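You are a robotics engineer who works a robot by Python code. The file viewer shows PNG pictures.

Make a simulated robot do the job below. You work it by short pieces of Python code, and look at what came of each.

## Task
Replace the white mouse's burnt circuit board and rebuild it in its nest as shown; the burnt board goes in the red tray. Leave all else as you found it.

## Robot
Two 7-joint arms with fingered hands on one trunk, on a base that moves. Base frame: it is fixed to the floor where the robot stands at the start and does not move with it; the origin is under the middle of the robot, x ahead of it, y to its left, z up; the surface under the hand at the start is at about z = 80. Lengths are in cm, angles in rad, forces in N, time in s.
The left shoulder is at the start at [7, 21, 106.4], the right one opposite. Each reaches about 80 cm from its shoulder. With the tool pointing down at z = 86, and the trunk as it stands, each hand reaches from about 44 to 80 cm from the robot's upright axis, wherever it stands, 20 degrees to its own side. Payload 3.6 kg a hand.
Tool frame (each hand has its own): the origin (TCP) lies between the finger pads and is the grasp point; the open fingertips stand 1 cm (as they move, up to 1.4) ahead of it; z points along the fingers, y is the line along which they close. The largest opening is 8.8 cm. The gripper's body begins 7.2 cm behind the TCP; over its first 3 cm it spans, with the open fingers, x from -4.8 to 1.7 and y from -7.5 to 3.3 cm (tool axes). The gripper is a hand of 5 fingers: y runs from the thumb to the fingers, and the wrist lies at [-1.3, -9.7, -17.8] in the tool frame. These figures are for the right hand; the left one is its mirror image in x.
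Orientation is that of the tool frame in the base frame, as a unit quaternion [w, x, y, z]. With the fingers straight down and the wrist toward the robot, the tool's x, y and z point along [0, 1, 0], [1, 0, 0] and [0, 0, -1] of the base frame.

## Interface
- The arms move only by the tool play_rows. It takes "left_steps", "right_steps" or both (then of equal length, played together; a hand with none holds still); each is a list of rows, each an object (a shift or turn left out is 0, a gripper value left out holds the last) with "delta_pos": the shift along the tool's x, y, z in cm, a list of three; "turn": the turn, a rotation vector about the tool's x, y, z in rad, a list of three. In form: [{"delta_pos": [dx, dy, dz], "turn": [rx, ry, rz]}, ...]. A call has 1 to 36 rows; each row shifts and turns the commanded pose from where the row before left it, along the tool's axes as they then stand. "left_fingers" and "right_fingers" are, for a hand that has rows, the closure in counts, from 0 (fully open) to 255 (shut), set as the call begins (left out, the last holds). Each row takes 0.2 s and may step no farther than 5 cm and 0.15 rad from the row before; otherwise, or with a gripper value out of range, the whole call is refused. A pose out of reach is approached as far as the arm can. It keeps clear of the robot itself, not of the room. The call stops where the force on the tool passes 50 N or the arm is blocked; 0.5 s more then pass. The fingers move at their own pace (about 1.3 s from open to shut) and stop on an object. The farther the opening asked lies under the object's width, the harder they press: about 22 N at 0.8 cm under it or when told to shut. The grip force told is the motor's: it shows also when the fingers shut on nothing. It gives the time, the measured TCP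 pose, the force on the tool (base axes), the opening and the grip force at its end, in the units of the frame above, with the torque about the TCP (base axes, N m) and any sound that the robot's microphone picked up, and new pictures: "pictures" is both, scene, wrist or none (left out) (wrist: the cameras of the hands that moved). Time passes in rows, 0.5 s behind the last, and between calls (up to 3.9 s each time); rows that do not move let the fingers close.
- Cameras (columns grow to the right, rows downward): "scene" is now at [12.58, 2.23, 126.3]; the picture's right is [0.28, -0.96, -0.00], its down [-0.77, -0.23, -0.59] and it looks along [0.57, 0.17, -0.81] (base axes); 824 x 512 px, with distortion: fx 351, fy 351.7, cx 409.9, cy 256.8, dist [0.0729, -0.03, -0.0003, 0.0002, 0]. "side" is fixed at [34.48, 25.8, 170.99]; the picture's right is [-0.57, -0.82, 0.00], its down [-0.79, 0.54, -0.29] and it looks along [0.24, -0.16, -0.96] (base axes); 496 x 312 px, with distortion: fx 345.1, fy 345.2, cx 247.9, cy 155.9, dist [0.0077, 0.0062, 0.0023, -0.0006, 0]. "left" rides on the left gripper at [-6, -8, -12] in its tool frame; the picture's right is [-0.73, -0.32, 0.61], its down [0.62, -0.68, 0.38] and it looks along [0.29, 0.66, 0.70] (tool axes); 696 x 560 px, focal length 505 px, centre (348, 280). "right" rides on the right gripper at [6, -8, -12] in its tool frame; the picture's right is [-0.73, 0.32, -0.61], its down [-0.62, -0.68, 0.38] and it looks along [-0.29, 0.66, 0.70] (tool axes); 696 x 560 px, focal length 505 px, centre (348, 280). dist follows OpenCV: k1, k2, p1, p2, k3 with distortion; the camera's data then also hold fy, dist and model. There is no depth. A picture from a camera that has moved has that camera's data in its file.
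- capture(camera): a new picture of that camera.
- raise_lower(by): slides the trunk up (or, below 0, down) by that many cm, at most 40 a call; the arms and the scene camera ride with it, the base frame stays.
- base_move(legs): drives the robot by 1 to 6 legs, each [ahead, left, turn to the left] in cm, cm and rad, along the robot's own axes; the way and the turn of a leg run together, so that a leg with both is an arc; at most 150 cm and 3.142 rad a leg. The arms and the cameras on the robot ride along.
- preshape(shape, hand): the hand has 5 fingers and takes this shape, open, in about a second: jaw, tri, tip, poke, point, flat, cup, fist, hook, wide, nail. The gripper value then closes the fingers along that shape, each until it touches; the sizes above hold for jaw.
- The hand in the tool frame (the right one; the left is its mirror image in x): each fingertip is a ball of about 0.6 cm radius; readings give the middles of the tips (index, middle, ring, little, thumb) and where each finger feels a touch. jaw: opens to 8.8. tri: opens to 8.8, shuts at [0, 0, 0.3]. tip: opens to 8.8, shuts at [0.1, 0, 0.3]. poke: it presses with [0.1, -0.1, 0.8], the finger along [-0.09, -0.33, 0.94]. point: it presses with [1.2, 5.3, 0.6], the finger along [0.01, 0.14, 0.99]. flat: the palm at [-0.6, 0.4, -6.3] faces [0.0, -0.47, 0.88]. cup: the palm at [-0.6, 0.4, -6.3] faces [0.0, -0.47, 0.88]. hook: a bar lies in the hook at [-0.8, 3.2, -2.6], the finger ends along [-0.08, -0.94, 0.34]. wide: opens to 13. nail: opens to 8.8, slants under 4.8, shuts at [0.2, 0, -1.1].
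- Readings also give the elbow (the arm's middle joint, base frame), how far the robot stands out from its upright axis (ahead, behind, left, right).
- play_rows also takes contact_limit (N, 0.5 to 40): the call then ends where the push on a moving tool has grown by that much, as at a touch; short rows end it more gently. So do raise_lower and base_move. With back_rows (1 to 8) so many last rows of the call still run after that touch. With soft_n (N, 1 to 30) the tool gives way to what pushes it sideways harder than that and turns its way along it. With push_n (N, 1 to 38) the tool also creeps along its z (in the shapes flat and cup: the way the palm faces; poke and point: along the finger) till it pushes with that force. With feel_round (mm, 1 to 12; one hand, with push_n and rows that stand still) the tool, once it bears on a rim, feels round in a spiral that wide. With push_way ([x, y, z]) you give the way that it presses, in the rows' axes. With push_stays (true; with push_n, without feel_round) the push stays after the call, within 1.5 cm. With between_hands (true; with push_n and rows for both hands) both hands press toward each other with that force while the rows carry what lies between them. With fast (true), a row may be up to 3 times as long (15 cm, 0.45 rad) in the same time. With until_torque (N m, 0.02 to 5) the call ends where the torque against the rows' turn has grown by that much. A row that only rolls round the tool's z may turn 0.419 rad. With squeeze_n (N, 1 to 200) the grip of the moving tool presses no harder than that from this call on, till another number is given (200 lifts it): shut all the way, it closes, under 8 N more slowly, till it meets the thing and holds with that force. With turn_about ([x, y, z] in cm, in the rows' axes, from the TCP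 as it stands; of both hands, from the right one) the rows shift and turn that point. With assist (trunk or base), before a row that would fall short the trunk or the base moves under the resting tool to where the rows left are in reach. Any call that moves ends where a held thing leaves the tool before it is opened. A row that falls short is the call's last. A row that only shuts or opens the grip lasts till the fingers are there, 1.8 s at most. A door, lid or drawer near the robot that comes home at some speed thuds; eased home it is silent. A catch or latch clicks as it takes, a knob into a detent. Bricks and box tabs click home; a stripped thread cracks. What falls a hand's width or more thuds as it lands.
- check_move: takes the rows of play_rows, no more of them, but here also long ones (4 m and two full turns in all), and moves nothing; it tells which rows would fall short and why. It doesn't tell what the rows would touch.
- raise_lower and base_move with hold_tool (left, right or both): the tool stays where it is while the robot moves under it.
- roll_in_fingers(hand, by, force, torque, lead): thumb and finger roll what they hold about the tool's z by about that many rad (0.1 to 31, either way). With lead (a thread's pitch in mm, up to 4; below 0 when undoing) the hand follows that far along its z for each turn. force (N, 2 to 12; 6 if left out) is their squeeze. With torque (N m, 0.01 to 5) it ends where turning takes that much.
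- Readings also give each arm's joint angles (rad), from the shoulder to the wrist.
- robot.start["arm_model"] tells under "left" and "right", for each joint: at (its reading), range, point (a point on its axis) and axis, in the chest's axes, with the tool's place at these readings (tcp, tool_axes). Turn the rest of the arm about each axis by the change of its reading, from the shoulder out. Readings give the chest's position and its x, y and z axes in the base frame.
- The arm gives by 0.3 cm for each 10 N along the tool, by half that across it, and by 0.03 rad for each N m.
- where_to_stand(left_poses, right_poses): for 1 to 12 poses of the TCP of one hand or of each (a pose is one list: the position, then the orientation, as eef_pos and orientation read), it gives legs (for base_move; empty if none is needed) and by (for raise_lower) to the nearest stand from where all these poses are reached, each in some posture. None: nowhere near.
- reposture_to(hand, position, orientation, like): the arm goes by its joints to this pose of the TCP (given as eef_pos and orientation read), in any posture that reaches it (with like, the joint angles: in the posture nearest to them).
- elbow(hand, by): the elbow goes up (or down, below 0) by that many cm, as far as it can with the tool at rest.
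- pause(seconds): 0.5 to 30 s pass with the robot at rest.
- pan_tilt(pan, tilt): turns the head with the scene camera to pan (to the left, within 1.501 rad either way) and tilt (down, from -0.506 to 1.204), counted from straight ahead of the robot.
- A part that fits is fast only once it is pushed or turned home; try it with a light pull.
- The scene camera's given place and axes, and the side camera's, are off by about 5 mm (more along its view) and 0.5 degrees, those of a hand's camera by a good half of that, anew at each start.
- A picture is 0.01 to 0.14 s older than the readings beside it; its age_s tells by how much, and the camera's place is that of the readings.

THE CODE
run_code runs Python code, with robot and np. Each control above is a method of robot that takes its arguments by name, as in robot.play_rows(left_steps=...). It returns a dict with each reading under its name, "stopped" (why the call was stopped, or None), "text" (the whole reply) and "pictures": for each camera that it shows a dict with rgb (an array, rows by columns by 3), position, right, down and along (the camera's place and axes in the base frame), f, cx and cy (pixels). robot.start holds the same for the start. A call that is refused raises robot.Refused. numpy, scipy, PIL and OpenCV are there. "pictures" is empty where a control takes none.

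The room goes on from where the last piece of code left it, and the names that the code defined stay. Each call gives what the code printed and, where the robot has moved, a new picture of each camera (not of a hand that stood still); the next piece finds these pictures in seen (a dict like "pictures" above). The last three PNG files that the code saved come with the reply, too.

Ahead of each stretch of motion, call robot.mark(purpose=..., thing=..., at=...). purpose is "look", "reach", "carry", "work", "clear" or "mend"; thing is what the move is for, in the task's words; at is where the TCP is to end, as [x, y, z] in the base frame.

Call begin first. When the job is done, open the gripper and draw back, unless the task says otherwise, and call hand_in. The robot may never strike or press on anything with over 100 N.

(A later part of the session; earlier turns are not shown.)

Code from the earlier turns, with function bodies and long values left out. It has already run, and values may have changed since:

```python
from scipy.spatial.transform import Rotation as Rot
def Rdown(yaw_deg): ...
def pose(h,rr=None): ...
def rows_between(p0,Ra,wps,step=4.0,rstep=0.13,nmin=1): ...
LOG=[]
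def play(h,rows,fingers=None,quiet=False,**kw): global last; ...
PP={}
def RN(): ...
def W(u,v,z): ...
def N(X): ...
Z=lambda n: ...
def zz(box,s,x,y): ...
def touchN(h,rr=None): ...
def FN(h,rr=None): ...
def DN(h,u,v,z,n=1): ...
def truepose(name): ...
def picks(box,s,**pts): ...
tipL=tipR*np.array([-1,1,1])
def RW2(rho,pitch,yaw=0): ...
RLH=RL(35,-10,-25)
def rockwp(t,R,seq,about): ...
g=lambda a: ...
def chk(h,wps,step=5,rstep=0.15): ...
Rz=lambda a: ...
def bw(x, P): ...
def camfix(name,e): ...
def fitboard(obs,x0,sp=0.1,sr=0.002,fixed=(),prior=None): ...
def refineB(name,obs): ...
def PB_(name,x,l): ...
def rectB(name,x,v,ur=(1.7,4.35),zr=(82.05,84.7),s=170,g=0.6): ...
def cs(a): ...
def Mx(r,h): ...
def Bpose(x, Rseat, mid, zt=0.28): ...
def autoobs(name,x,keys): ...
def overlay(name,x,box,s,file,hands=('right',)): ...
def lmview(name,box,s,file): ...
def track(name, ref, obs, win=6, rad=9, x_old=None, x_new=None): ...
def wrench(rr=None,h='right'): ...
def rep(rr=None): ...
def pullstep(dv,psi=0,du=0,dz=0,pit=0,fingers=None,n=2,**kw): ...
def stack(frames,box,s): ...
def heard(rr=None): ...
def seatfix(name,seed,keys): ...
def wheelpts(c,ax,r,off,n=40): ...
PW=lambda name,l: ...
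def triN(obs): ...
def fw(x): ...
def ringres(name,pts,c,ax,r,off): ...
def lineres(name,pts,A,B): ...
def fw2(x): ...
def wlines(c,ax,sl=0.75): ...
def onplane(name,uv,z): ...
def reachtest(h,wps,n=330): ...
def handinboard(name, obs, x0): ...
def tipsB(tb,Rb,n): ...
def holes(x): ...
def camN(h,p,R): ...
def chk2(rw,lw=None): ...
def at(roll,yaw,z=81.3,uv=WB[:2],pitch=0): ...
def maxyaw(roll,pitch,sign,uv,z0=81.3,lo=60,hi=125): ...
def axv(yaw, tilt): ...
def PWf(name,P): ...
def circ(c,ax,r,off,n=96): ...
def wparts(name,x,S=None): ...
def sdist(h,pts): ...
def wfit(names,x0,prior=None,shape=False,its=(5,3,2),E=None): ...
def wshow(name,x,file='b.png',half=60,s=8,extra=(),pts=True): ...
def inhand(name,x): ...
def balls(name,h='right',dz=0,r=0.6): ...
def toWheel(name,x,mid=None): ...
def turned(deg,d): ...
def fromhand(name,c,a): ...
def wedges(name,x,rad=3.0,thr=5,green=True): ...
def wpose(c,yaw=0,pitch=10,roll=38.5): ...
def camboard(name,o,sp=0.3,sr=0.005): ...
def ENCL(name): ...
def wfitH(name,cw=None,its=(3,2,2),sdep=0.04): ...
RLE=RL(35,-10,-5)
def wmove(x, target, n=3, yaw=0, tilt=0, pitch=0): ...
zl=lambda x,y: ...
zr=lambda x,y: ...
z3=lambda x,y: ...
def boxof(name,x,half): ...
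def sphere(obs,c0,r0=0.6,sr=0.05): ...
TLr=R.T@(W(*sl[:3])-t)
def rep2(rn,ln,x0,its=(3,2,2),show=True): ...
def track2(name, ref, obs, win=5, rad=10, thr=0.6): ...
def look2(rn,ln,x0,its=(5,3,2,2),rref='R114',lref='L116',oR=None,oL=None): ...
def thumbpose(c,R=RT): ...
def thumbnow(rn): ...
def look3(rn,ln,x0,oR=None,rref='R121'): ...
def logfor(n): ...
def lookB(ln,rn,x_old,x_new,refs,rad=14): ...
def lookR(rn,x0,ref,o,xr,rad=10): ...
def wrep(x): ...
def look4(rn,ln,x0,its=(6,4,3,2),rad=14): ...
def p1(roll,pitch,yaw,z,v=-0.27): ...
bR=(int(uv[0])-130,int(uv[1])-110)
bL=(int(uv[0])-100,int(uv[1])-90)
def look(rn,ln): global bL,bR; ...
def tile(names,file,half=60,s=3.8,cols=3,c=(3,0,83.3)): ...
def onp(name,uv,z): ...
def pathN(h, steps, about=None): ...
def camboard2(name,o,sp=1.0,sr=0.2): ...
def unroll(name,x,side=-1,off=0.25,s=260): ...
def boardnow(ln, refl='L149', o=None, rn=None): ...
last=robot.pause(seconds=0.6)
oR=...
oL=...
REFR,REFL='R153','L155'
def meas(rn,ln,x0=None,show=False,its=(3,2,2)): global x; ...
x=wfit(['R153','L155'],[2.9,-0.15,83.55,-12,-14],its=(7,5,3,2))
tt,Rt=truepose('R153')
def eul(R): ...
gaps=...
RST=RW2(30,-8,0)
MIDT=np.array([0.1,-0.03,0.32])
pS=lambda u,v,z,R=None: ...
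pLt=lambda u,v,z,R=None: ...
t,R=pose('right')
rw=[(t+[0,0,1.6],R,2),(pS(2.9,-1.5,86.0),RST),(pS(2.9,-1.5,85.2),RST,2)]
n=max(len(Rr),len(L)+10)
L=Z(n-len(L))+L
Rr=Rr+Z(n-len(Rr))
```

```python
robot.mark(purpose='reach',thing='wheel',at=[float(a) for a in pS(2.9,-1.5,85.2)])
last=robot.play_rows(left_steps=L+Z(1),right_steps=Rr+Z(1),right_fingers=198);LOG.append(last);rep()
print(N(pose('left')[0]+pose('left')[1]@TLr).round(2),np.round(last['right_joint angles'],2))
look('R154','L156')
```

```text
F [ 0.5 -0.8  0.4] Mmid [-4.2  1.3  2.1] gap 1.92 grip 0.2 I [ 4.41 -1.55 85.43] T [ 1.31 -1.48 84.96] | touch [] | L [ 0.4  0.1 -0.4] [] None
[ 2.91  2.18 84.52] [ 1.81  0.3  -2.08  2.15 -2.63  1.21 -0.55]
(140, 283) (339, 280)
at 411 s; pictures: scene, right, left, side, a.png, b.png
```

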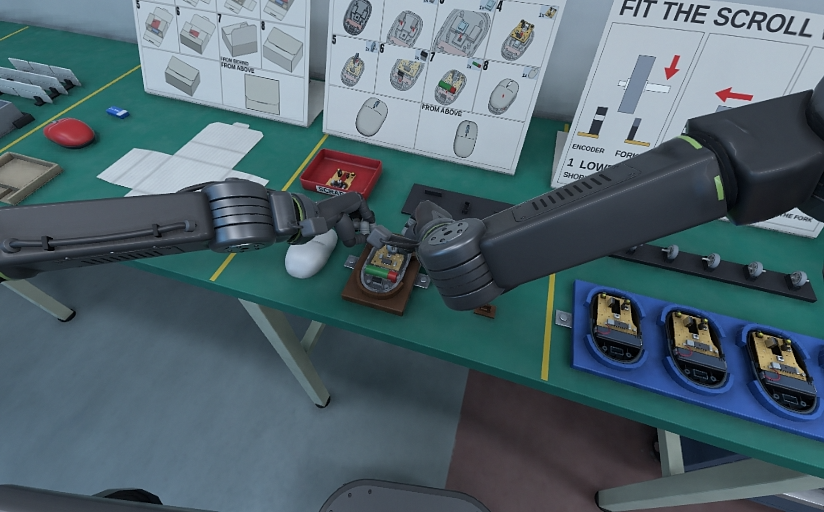

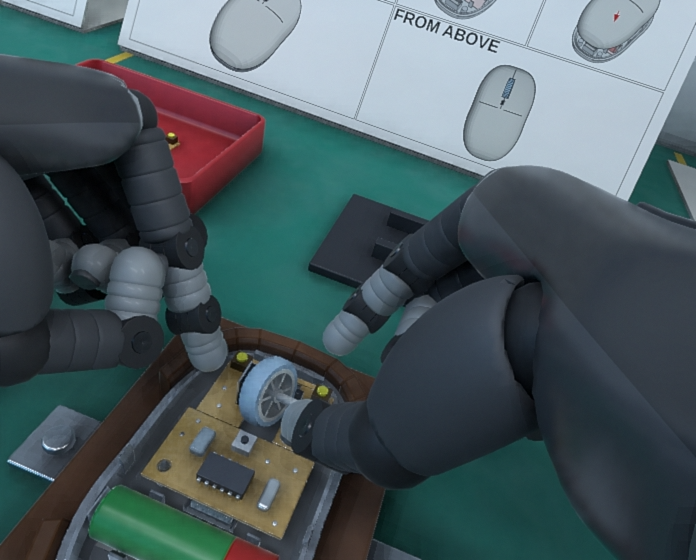

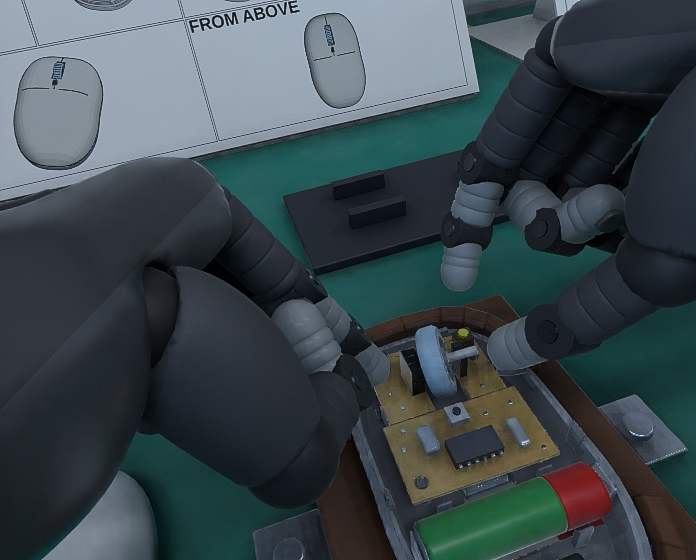

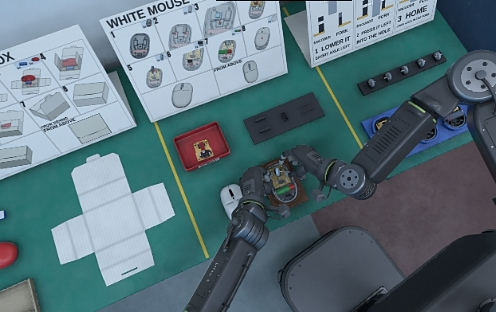

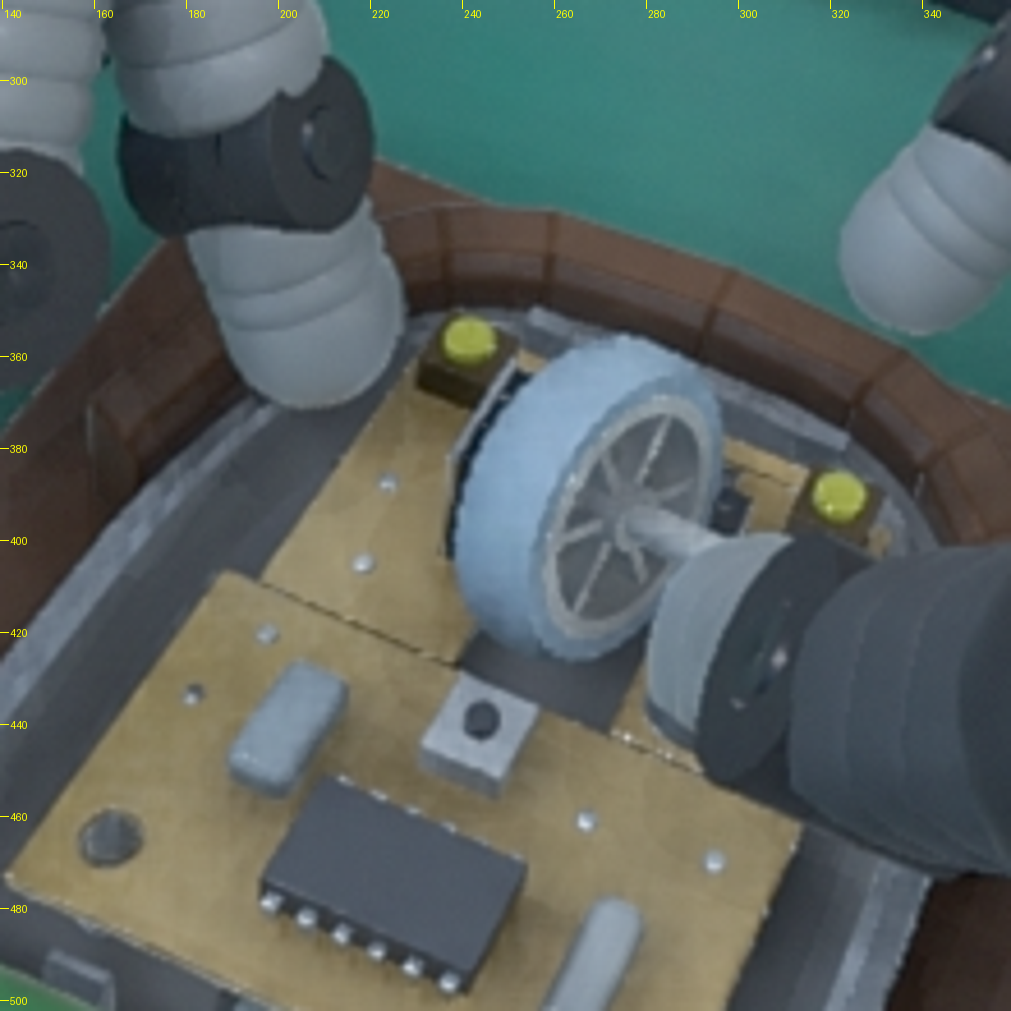

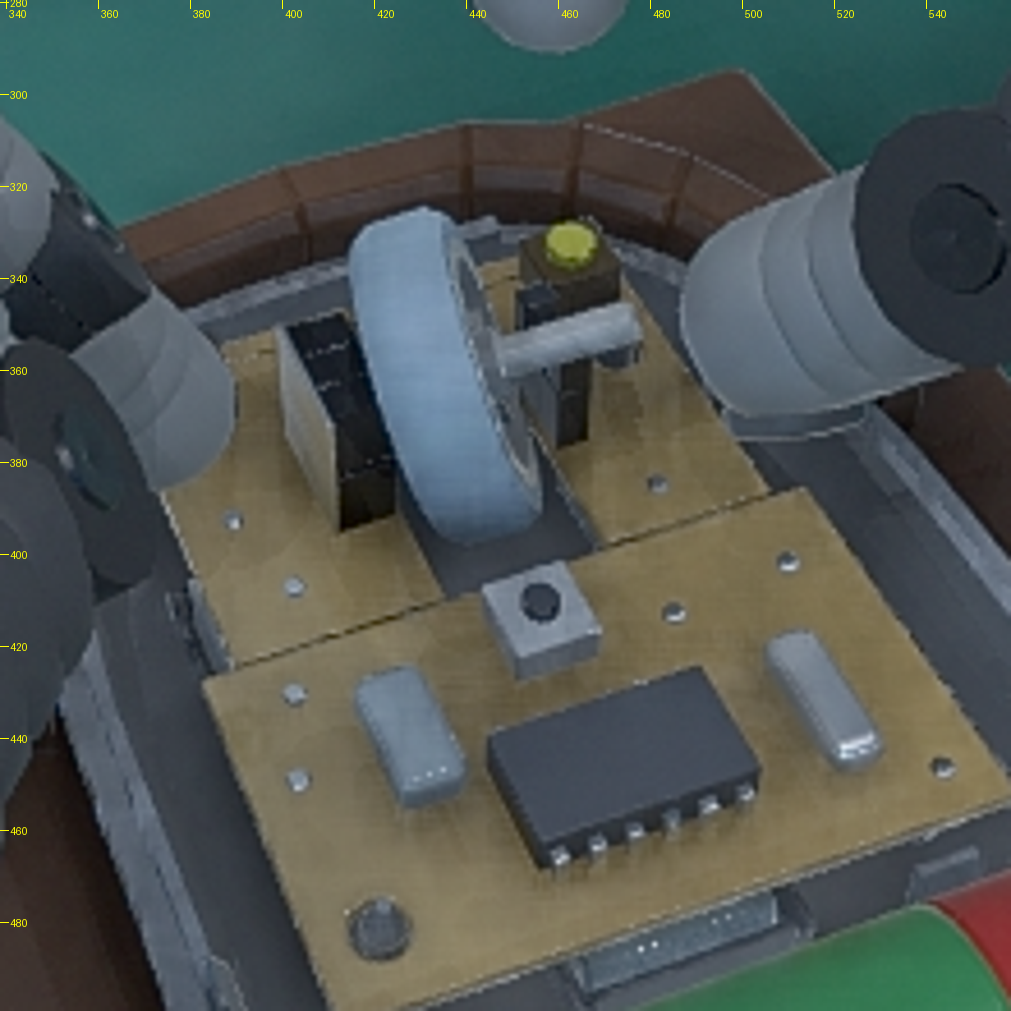

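```python
oR=picks(bR,4.6,l0=(388,483),l1=(363,563),l2=(267,634),l3=(193,694),dpi=(482,719),s2=(586,820),s4=(714,861),stL=(222,570),stR=(803,826),swL=(470,339),swR=(840,495),RL=(6,877))
camboard('R154',oR)
oL=picks(bL,4.6,swR=(572,243), l0=(234,520), l1=(294,586), l2=(294,693), l3=(298,779), dpi=(541,600), s1=(658,484), s2=(674,612), s4=(788,561), s3=(943,767), stL=(203,681), stR=(805,488))
camboard('L156',oL);REFR,REFL='R154','L156'
x=wfit(['R154','L156'],x,its=(5,3,2));wrep(x)
unroll('R154',x,s=400).save('c.png')
tt,Rt=truepose('R154');print('TCP',N(tt).round(2),'read',N(pose('right')[0]).round(2),last['right_fingertips'],[N(tt+Rt@np.array(last['right_fingertips'][i])).round(2) for i in (0,4)])
cT=sphere({'L156':[zz(bL,4.6,*p) for p in [(720,228),(692,262),(681,310),(692,365),(722,405)]],'R154':[zz(bR,4.6,*p) for p in [(646,670),(652,620),(675,570),(720,538)]]},[1.4,-1.5,85])
cI=sphere({'R154':[zz(bR,4.6,*p) for p in [(850,212),(840,255),(852,297),(885,326),(920,334),(965,318)]],'L156':[zz(bL,4.6,*p) for p in [(487,5),(510,36),(555,52),(600,36),(624,5)]]},[4.4,-1.5,85.4])
cL=sphere({'R154':[zz(bR,4.6,*p) for p in [(230,355),(260,395),(310,409),(360,395),(395,355),(404,315)]],'L156':[zz(bL,4.6,*p) for p in [(228,365),(237,405),(225,448),(195,478),(160,489)]]},[2.9,2.1,84.5])
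tl,Rl=truepose('L156');print('left',N(tl+Rl@TLr).round(2))
wshow('L156',x,'a.png',half=55,s=8.5,extra=ENCL('L156'),pts=False);wshow('R154',x,'b.png',half=55,s=8.5,extra=ENCL('R154'),pts=False)
```

```text
R154 [ 0.06  0.02 -0.1 ] [-0.07  0.33  1.24] {'l0': [-0.2, 0.1], 'l1': [-0.1, 0.1], 'l2': [0.2, -0.0], 'l3': [0.1, -0.1], 'dpi': [0.1, -0.1], 's2': [0.1, 0.0], 's4': [0.1, 0.3], 'stL': [0.8, 0.1], 'stR': [-0.5, -0.7], 'swL': [-0.2, -0.1], 'swR': [0.1, 0.1], 'RL': [-0.3, 0.1]}
L156 [ 0.36  0.29 -0.04] [0.03 0.71 0.89] {'swR': [-0.2, 0.0], 'l0': [0.4, -0.3], 'l1': [-0.1, 0.1], 'l2': [0.2, -0.1], 'l3': [0.3, 0.2], 'dpi': [-0.5, 0.0], 's1': [0.2, 0.1], 's2': [-0.1, 0.1], 's4': [0.3, 0.1], 's3': [0.1, 0.0], 'stL': [-0.4, -0.1], 'stR': [-0.3, -0.2]}
wheel [  2.85  -0.01  83.52 -15.85 -17.71] sd [0.01 0.   0.01 0.17 0.16] rms px 0.32 {'R154': {'t': 81, 'l': 13, 's': 0}, 'L156': {'t': 74, 'l': 51, 's': 0}}
  tip [ 3.04  0.66 83.3 ] end [ 2.5  -1.25 83.93] at fork [ 2.61 -0.85 83.8 ]
TCP [ 3.01 -1.83 85.46] read [ 2.89 -1.75 85.42] [[0.07, 1.5, 0.28], [-0.77, -0.26, -3.83], [-2.12, -0.59, -4.71], [-3.02, -0.61, -5.22], [0.11, -1.63, 0.33]] [array([ 4.52, -1.6 , 85.47]), array([ 1.42, -1.6 , 85.  ])]
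[ 1.31 -1.62 85.03  0.67] [ 0.01 -0.   -0.02 -0.    0.02  0.   -0.02  0.01  0.01  0.03]
[ 4.39 -1.5  85.49  0.55] [ 0.01 -0.   -0.   -0.    0.    0.01 -0.02  0.    0.02 -0.   -0.02 -0.02]
[ 2.71  2.17 84.35  0.59] [ 0.    0.01  0.    0.   -0.    0.01 -0.01  0.    0.01 -0.   -0.01 -0.  ]
left [ 2.78  2.13 84.39]
at 411 s; pictures: c.png, a.png, b.png
```

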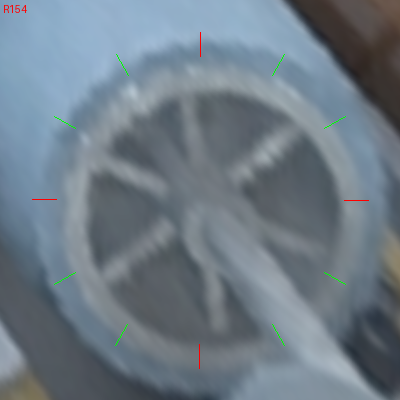

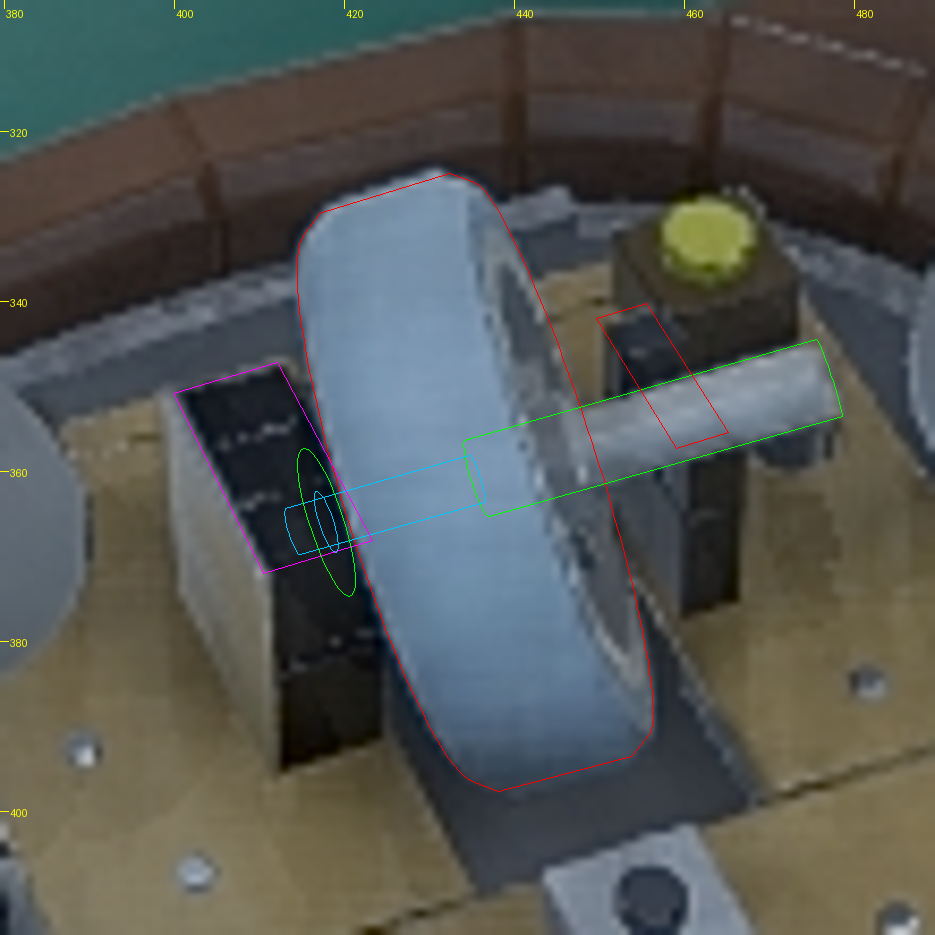

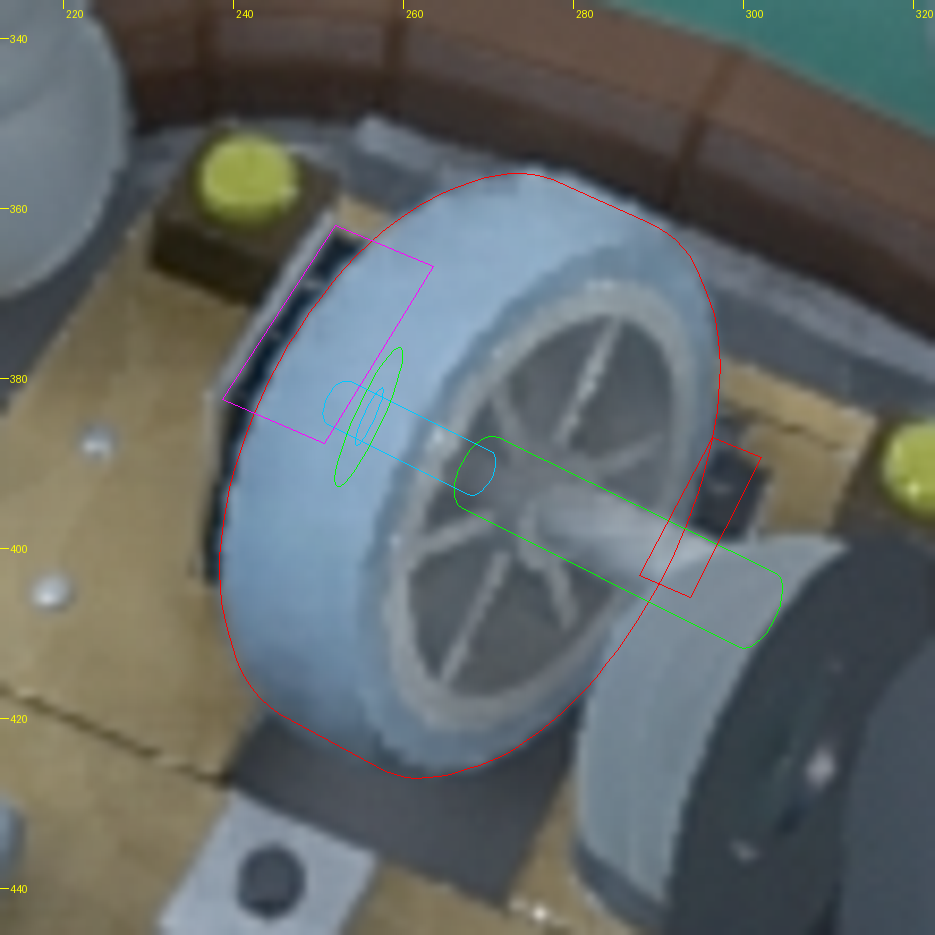

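```python
robot.mark(purpose='reach',thing='wheel',at=[float(a) for a in pose('right')[0]+RN()@np.array([-0.13,0.12,-1.58])])
Rr=DN('right',-0.13,0.12,-1.58,4)+Z(4)
L=DN('left',0.2,-0.5,-0.7,3)+DN('left',0,-0.03,-0.75,5)
last=robot.play_rows(left_steps=L,right_steps=Rr,right_fingers=220,contact_limit=7);LOG.append(last);rep();print(touchN('left'))
look('R155','L157')
def tips(rn,ln):
    tt,Rt=truepose(rn);tl,Rl=truepose(ln)
    print('I,T',[N(tt+Rt@(np.array(last['right_fingertips'][i])+[0.02,-0.11,0])).round(2).tolist() for i in (0,4)],'left',N(tl+Rl@TLr).round(2))
meas('R155','L157');tips('R155','L157')
```

```text
F [-0.   0.2  1. ] Mmid [-1.5  1.8  2. ] gap 1.33 grip 0.1 I [ 3.89 -1.32 83.57] T [ 1.54 -1.37 83.39] | touch [(4, [-0.13, -0.03, -0.89])] | L [-1.3  0.3  6.9] [] None
[(0, [3.38, 1.82, 82.48], [0.36, -0.0, -0.64])]
(156, 246) (329, 260)
R155 [ 0.02  0.   -0.04] [-0.12 -0.48  0.78] {'l1': [-0.3, -0.1], 'l2': [0.4, -0.2], 'l3': [-0.2, 0.5], 'dpi': [0.1, -0.2], 's2': [-0.2, -0.0], 'stL': [1.0, 0.0], 'RL': [-0.1, 0.1]}
L157 [ 0.13  0.02 -0.11] [ 0.13 -0.58 -0.52] {'l1': [0.2, 0.1], 'stL': [-0.2, -0.1]}
wheel [  2.82  -0.05  83.42 -20.7   -9.82] sd [0.01 0.   0.01 0.23 0.23] rms px 0.69 {'R155': {'t': 74, 'l': 11, 's': 0}, 'L157': {'t': 52, 'l': 23, 's': 2}}
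 tip-hole [ 0.04  0.1  -0.  ] at fork [ 2.52 -0.85 83.57] inhand (array([1.29, 0.04, 1.25]), array([0.7 , 0.32, 0.64]))
  tip [ 3.08  0.62 83.3 ] end [ 2.35 -1.3  83.65] at fork [ 2.52 -0.85 83.57]
TCP [ 2.73 -1.79 83.88]
I,T [[3.78, -1.62, 83.76], [1.44, -1.68, 83.57]] left [ 3.06  1.58 83.24]
at 413 s; pictures: scene, right, left, side, a.png, b.png
```

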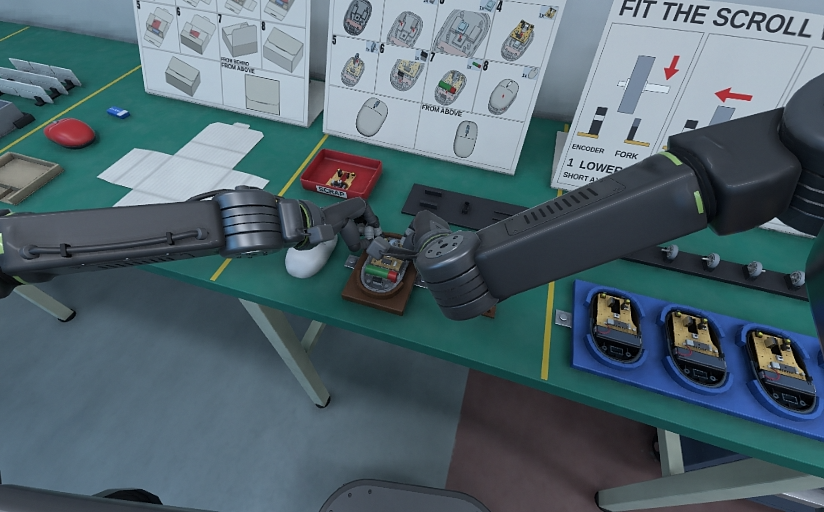

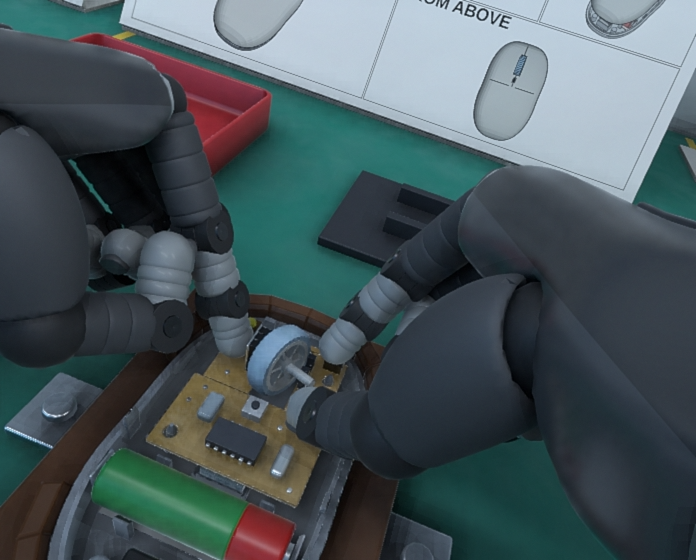

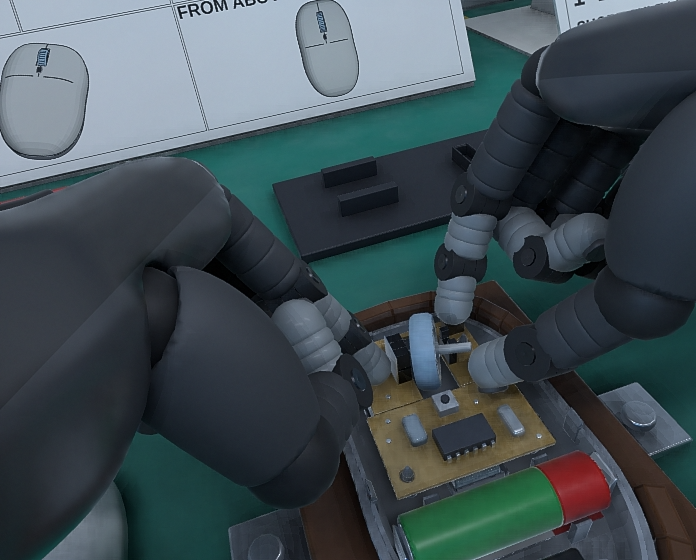

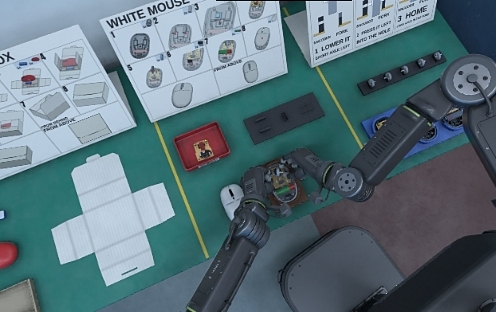

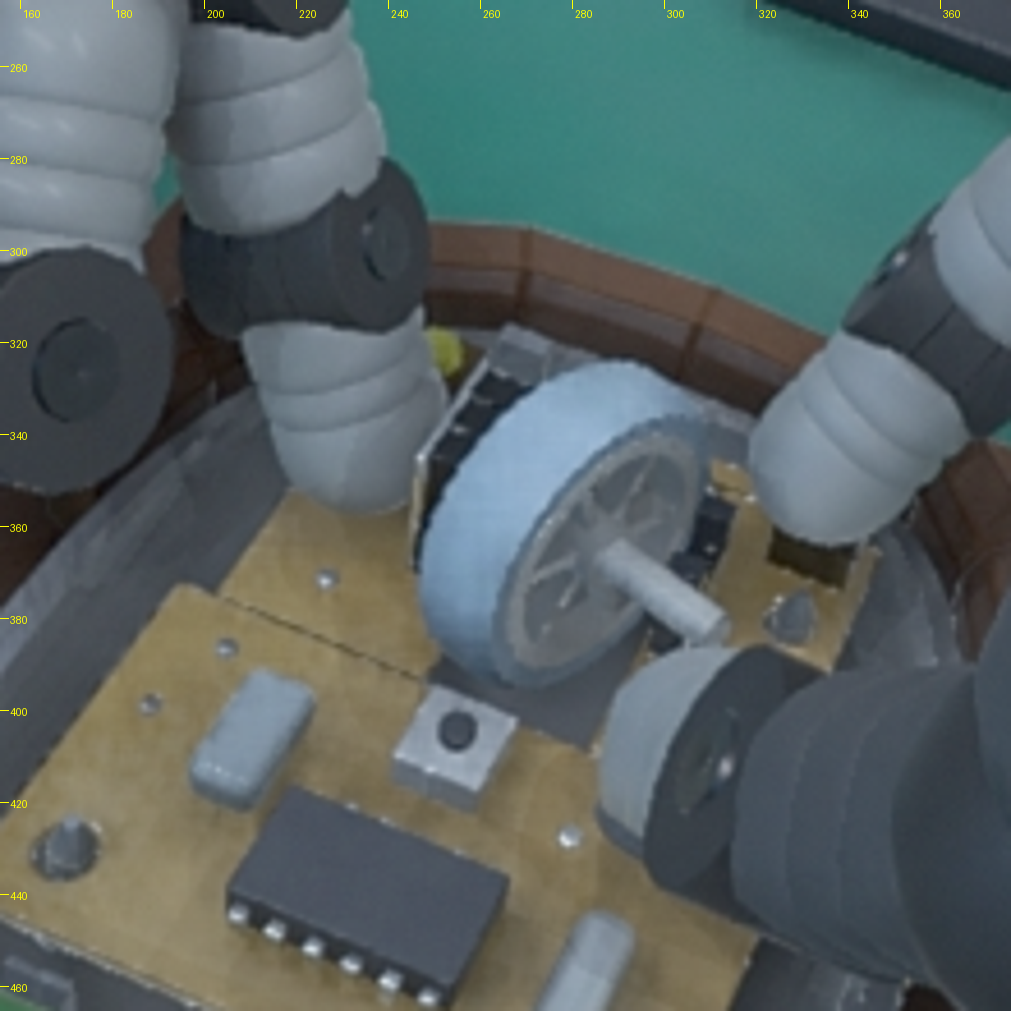

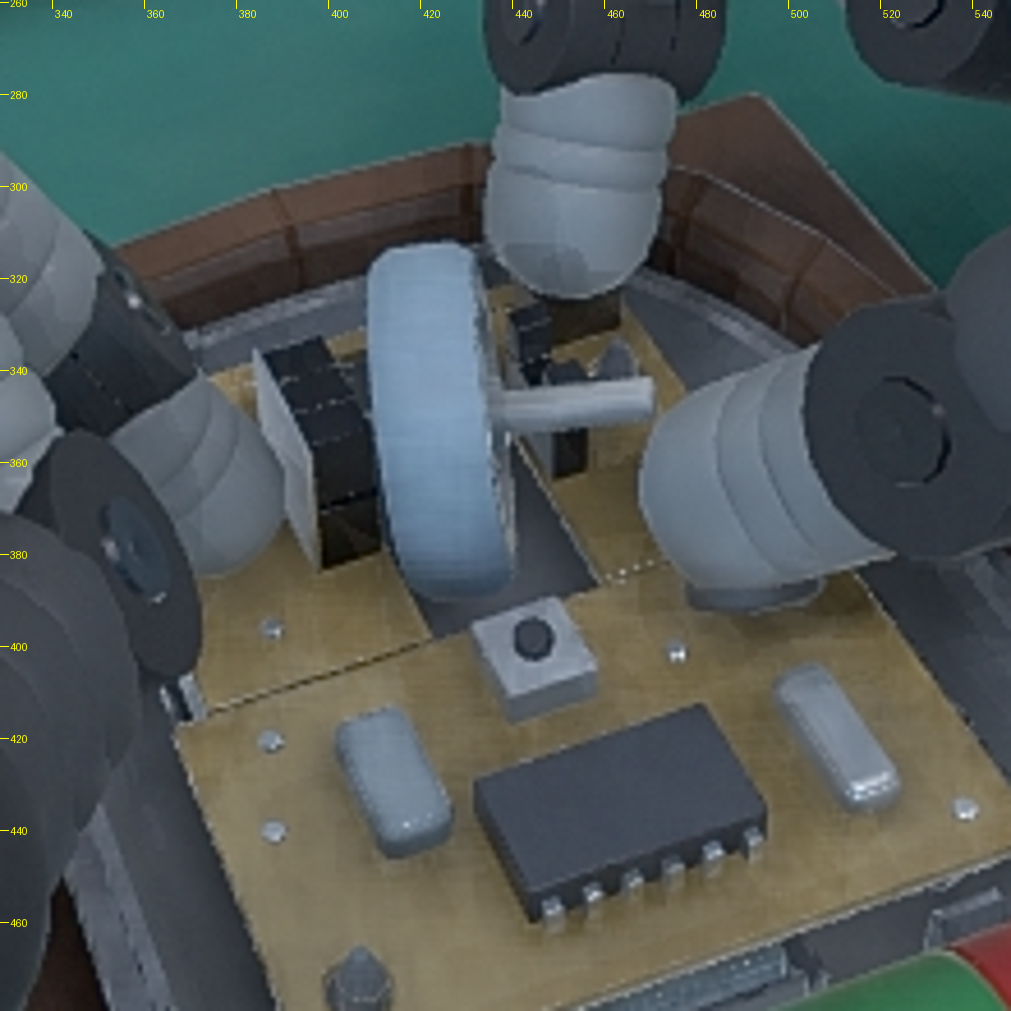

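```python
oR=picks(bR,4.6,l1=(326,579),l2=(226,648),l3=(150,704),dpi=(457,730),s2=(569,836),stL=(181,583),hL=(67,850))
PP['R155']=PP['R154'].copy();camboard('R155',{k:v for k,v in oR.items() if k!='hL'})
oL=picks(bL,4.6, l1=(273,629), l2=(272,740), l3=(274,832), dpi=(533,637), s2=(677,652), s3=(965,808), stL=(175,729))
camboard('L157',oL);REFR,REFL='R155','L157'
x=wfit(['R155','L157'],x,its=(5,3,2));wrep(x)
unroll('R155',x,s=400).save('c.png');tips('R155','L157')
cT=sphere({'L157':[zz(bL,4.6,*p) for p in [(675,398),(650,435),(640,485),(652,535),(685,575)]],'R155':[zz(bR,4.6,*p) for p in [(598,780),(603,730),(625,682),(670,650)]]},[1.5,-1.5,83.5])
cI=sphere({'R155':[zz(bR,4.6,*p) for p in [(760,420),(750,465),(765,508),(795,535),(835,544),(878,530)]],'L157':[zz(bL,4.6,*p) for p in [(485,215),(500,262),(535,291),(575,298),(620,283),(652,245)]]},[3.8,-1.5,83.7])
wshow('L157',x,'a.png',half=55,s=8.5,extra=ENCL('L157'),pts=False);wshow('R155',x,'b.png',half=55,s=8.5,extra=ENCL('R155'),pts=False)
```

```text
R155 [0.11 0.05 0.02] [-0.23 -0.14  0.72] {'l1': [-0.1, -0.3], 'l2': [0.3, -0.2], 'l3': [-0.1, 0.4], 'dpi': [0.1, -0.2], 's2': [-0.1, 0.1], 'stL': [0.0, 0.2]}
L157 [ 0.31  0.11 -0.14] [-0.14  0.36  0.57] {'l1': [-0.0, -0.0], 'l2': [0.2, 0.0], 'l3': [0.6, -0.1], 'dpi': [-0.2, 0.2], 's2': [-0.1, -0.4], 's3': [0.1, 0.1], 'stL': [-0.4, 0.0]}
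wheel [  2.77  -0.05  83.4  -22.03  -7.52] sd [0.01 0.   0.01 0.16 0.12] rms px 0.33 {'R155': {'t': 83, 'l': 23, 's': 0}, 'L157': {'t': 72, 'l': 47, 's': 3}}
  tip [ 3.05  0.62 83.31] end [ 2.27 -1.29 83.58] at fork [ 2.45 -0.85 83.52]
I,T [[3.82, -1.6, 83.7], [1.48, -1.67, 83.51]] left [ 3.06  1.61 83.25]
[ 1.48 -1.54 83.48  0.68] [ 0.02 -0.   -0.01  0.    0.01  0.01 -0.01  0.    0.    0.03]
[ 3.93 -1.49 83.72  0.58] [-0.   -0.   -0.01 -0.   -0.01 -0.01 -0.    0.    0.01  0.    0.    0.01 -0.01]
at 413 s; pictures: c.png, a.png, b.png
```

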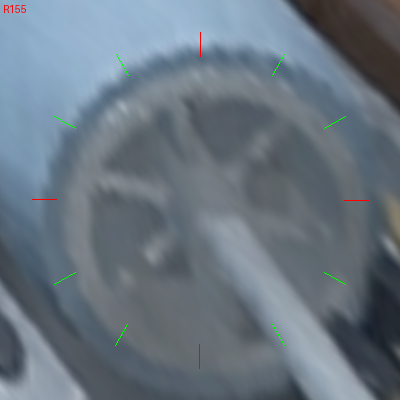

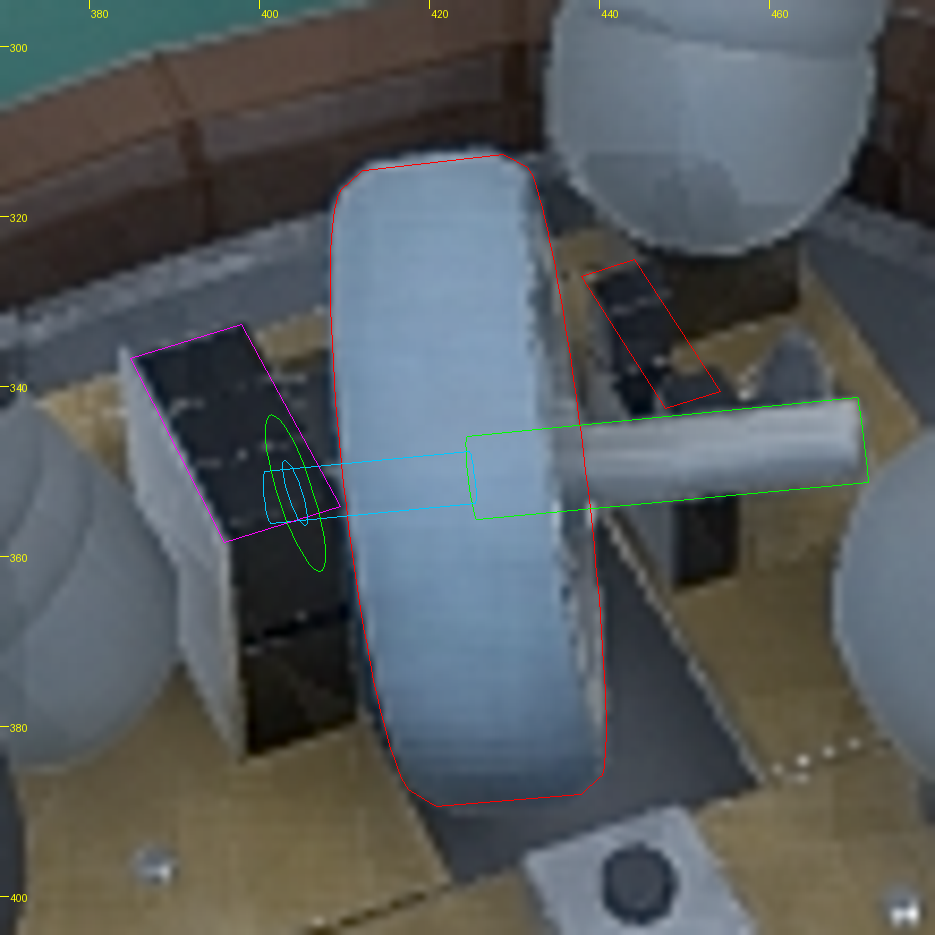

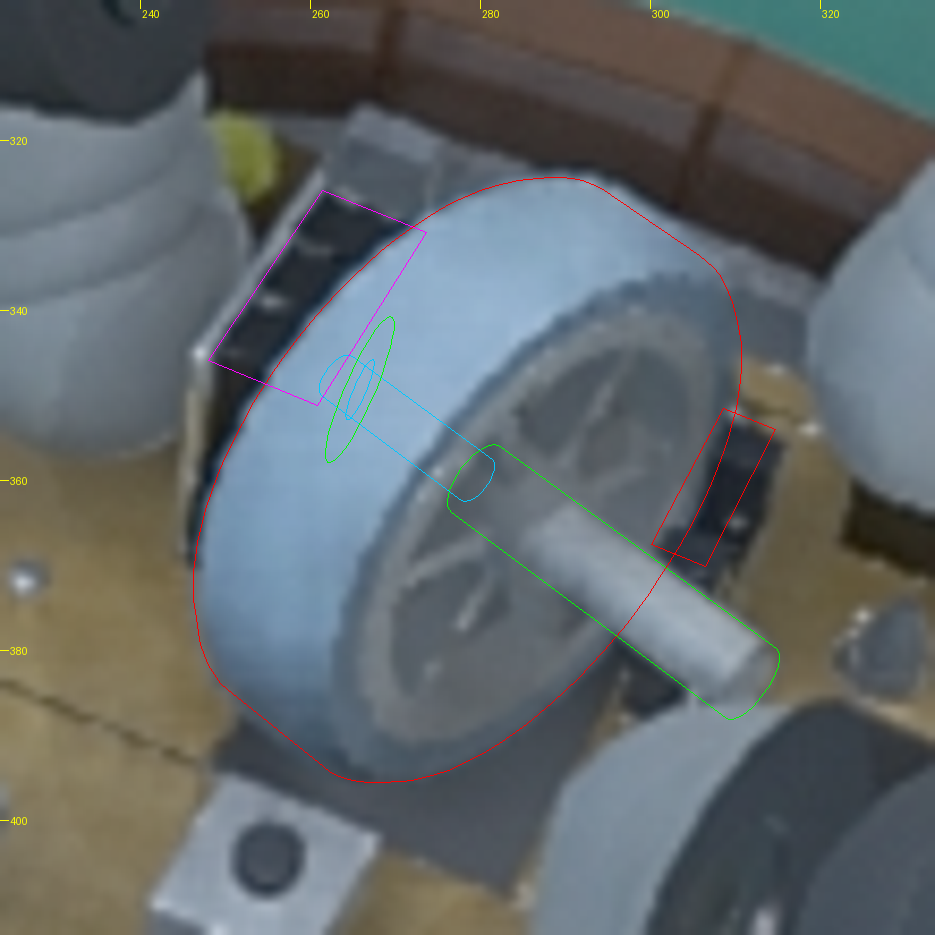

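```python
robot.mark(purpose='mend',thing='wheel',at=[float(a) for a in pose('right')[0]+RN()@np.array([0.85,0,0.5])])
rows=pathN('right',[((0.24,0.05,0.04),(0,0,0),2),((0.42,0.06,0.40),(0,0,0),4)])
play('right',rows+Z(1),contact_limit=5,quiet=True); rep()
look('R156','L158');meas('R156','L158',[2.85,-0.03,83.48,-16,-13],its=(6,4,2));tips('R156','L158')
```

```text
F [ 0.6 -0.2 -0.3] Mmid [0.3 4.3 1.1] gap 1.26 grip 0.2 I [ 4.3  -1.46 84.09] T [ 1.9  -1.44 83.74] | touch [] | L [-1.1  1.   7.4] [] None
(148, 266) (327, 260)
R156 [0.16 0.17 0.02] [-0.2   0.14  0.22] {'l1': [-0.2, -0.0], 'l2': [-0.1, -0.2], 'l3': [0.1, -0.1], 'dpi': [-0.0, -0.3], 's2': [-0.0, 0.4], 'stL': [0.1, 0.0], 'hL': [0.2, 0.2]}
L158 [ 0.23  0.05 -0.11] [ 0.16 -0.05  0.18] {'l1': [-0.1, 0.0], 'l2': [0.2, -0.0], 'stL': [-0.1, -0.0]}
wheel [  2.91  -0.03  83.46 -14.08 -14.82] sd [0.   0.   0.01 0.16 0.15] rms px 0.35 {'R156': {'t': 90, 'l': 23, 's': 0}, 'L158': {'t': 71, 'l': 50, 's': 2}}
 tip-hole [ 0.04  0.13 -0.03] at fork [ 2.7  -0.85 83.69] inhand (array([ 1.16, -0.34,  1.45]), array([0.67, 0.2 , 0.72]))
  tip [ 3.08  0.66 83.28] end [ 2.59 -1.3  83.81] at fork [ 2.7  -0.85 83.69]
TCP [ 3.16 -1.76 84.18]
I,T [[4.21, -1.59, 84.05], [1.81, -1.58, 83.69]] left [ 3.    1.57 83.25]
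at 415 s; pictures: scene, right, side, a.png, b.png
```

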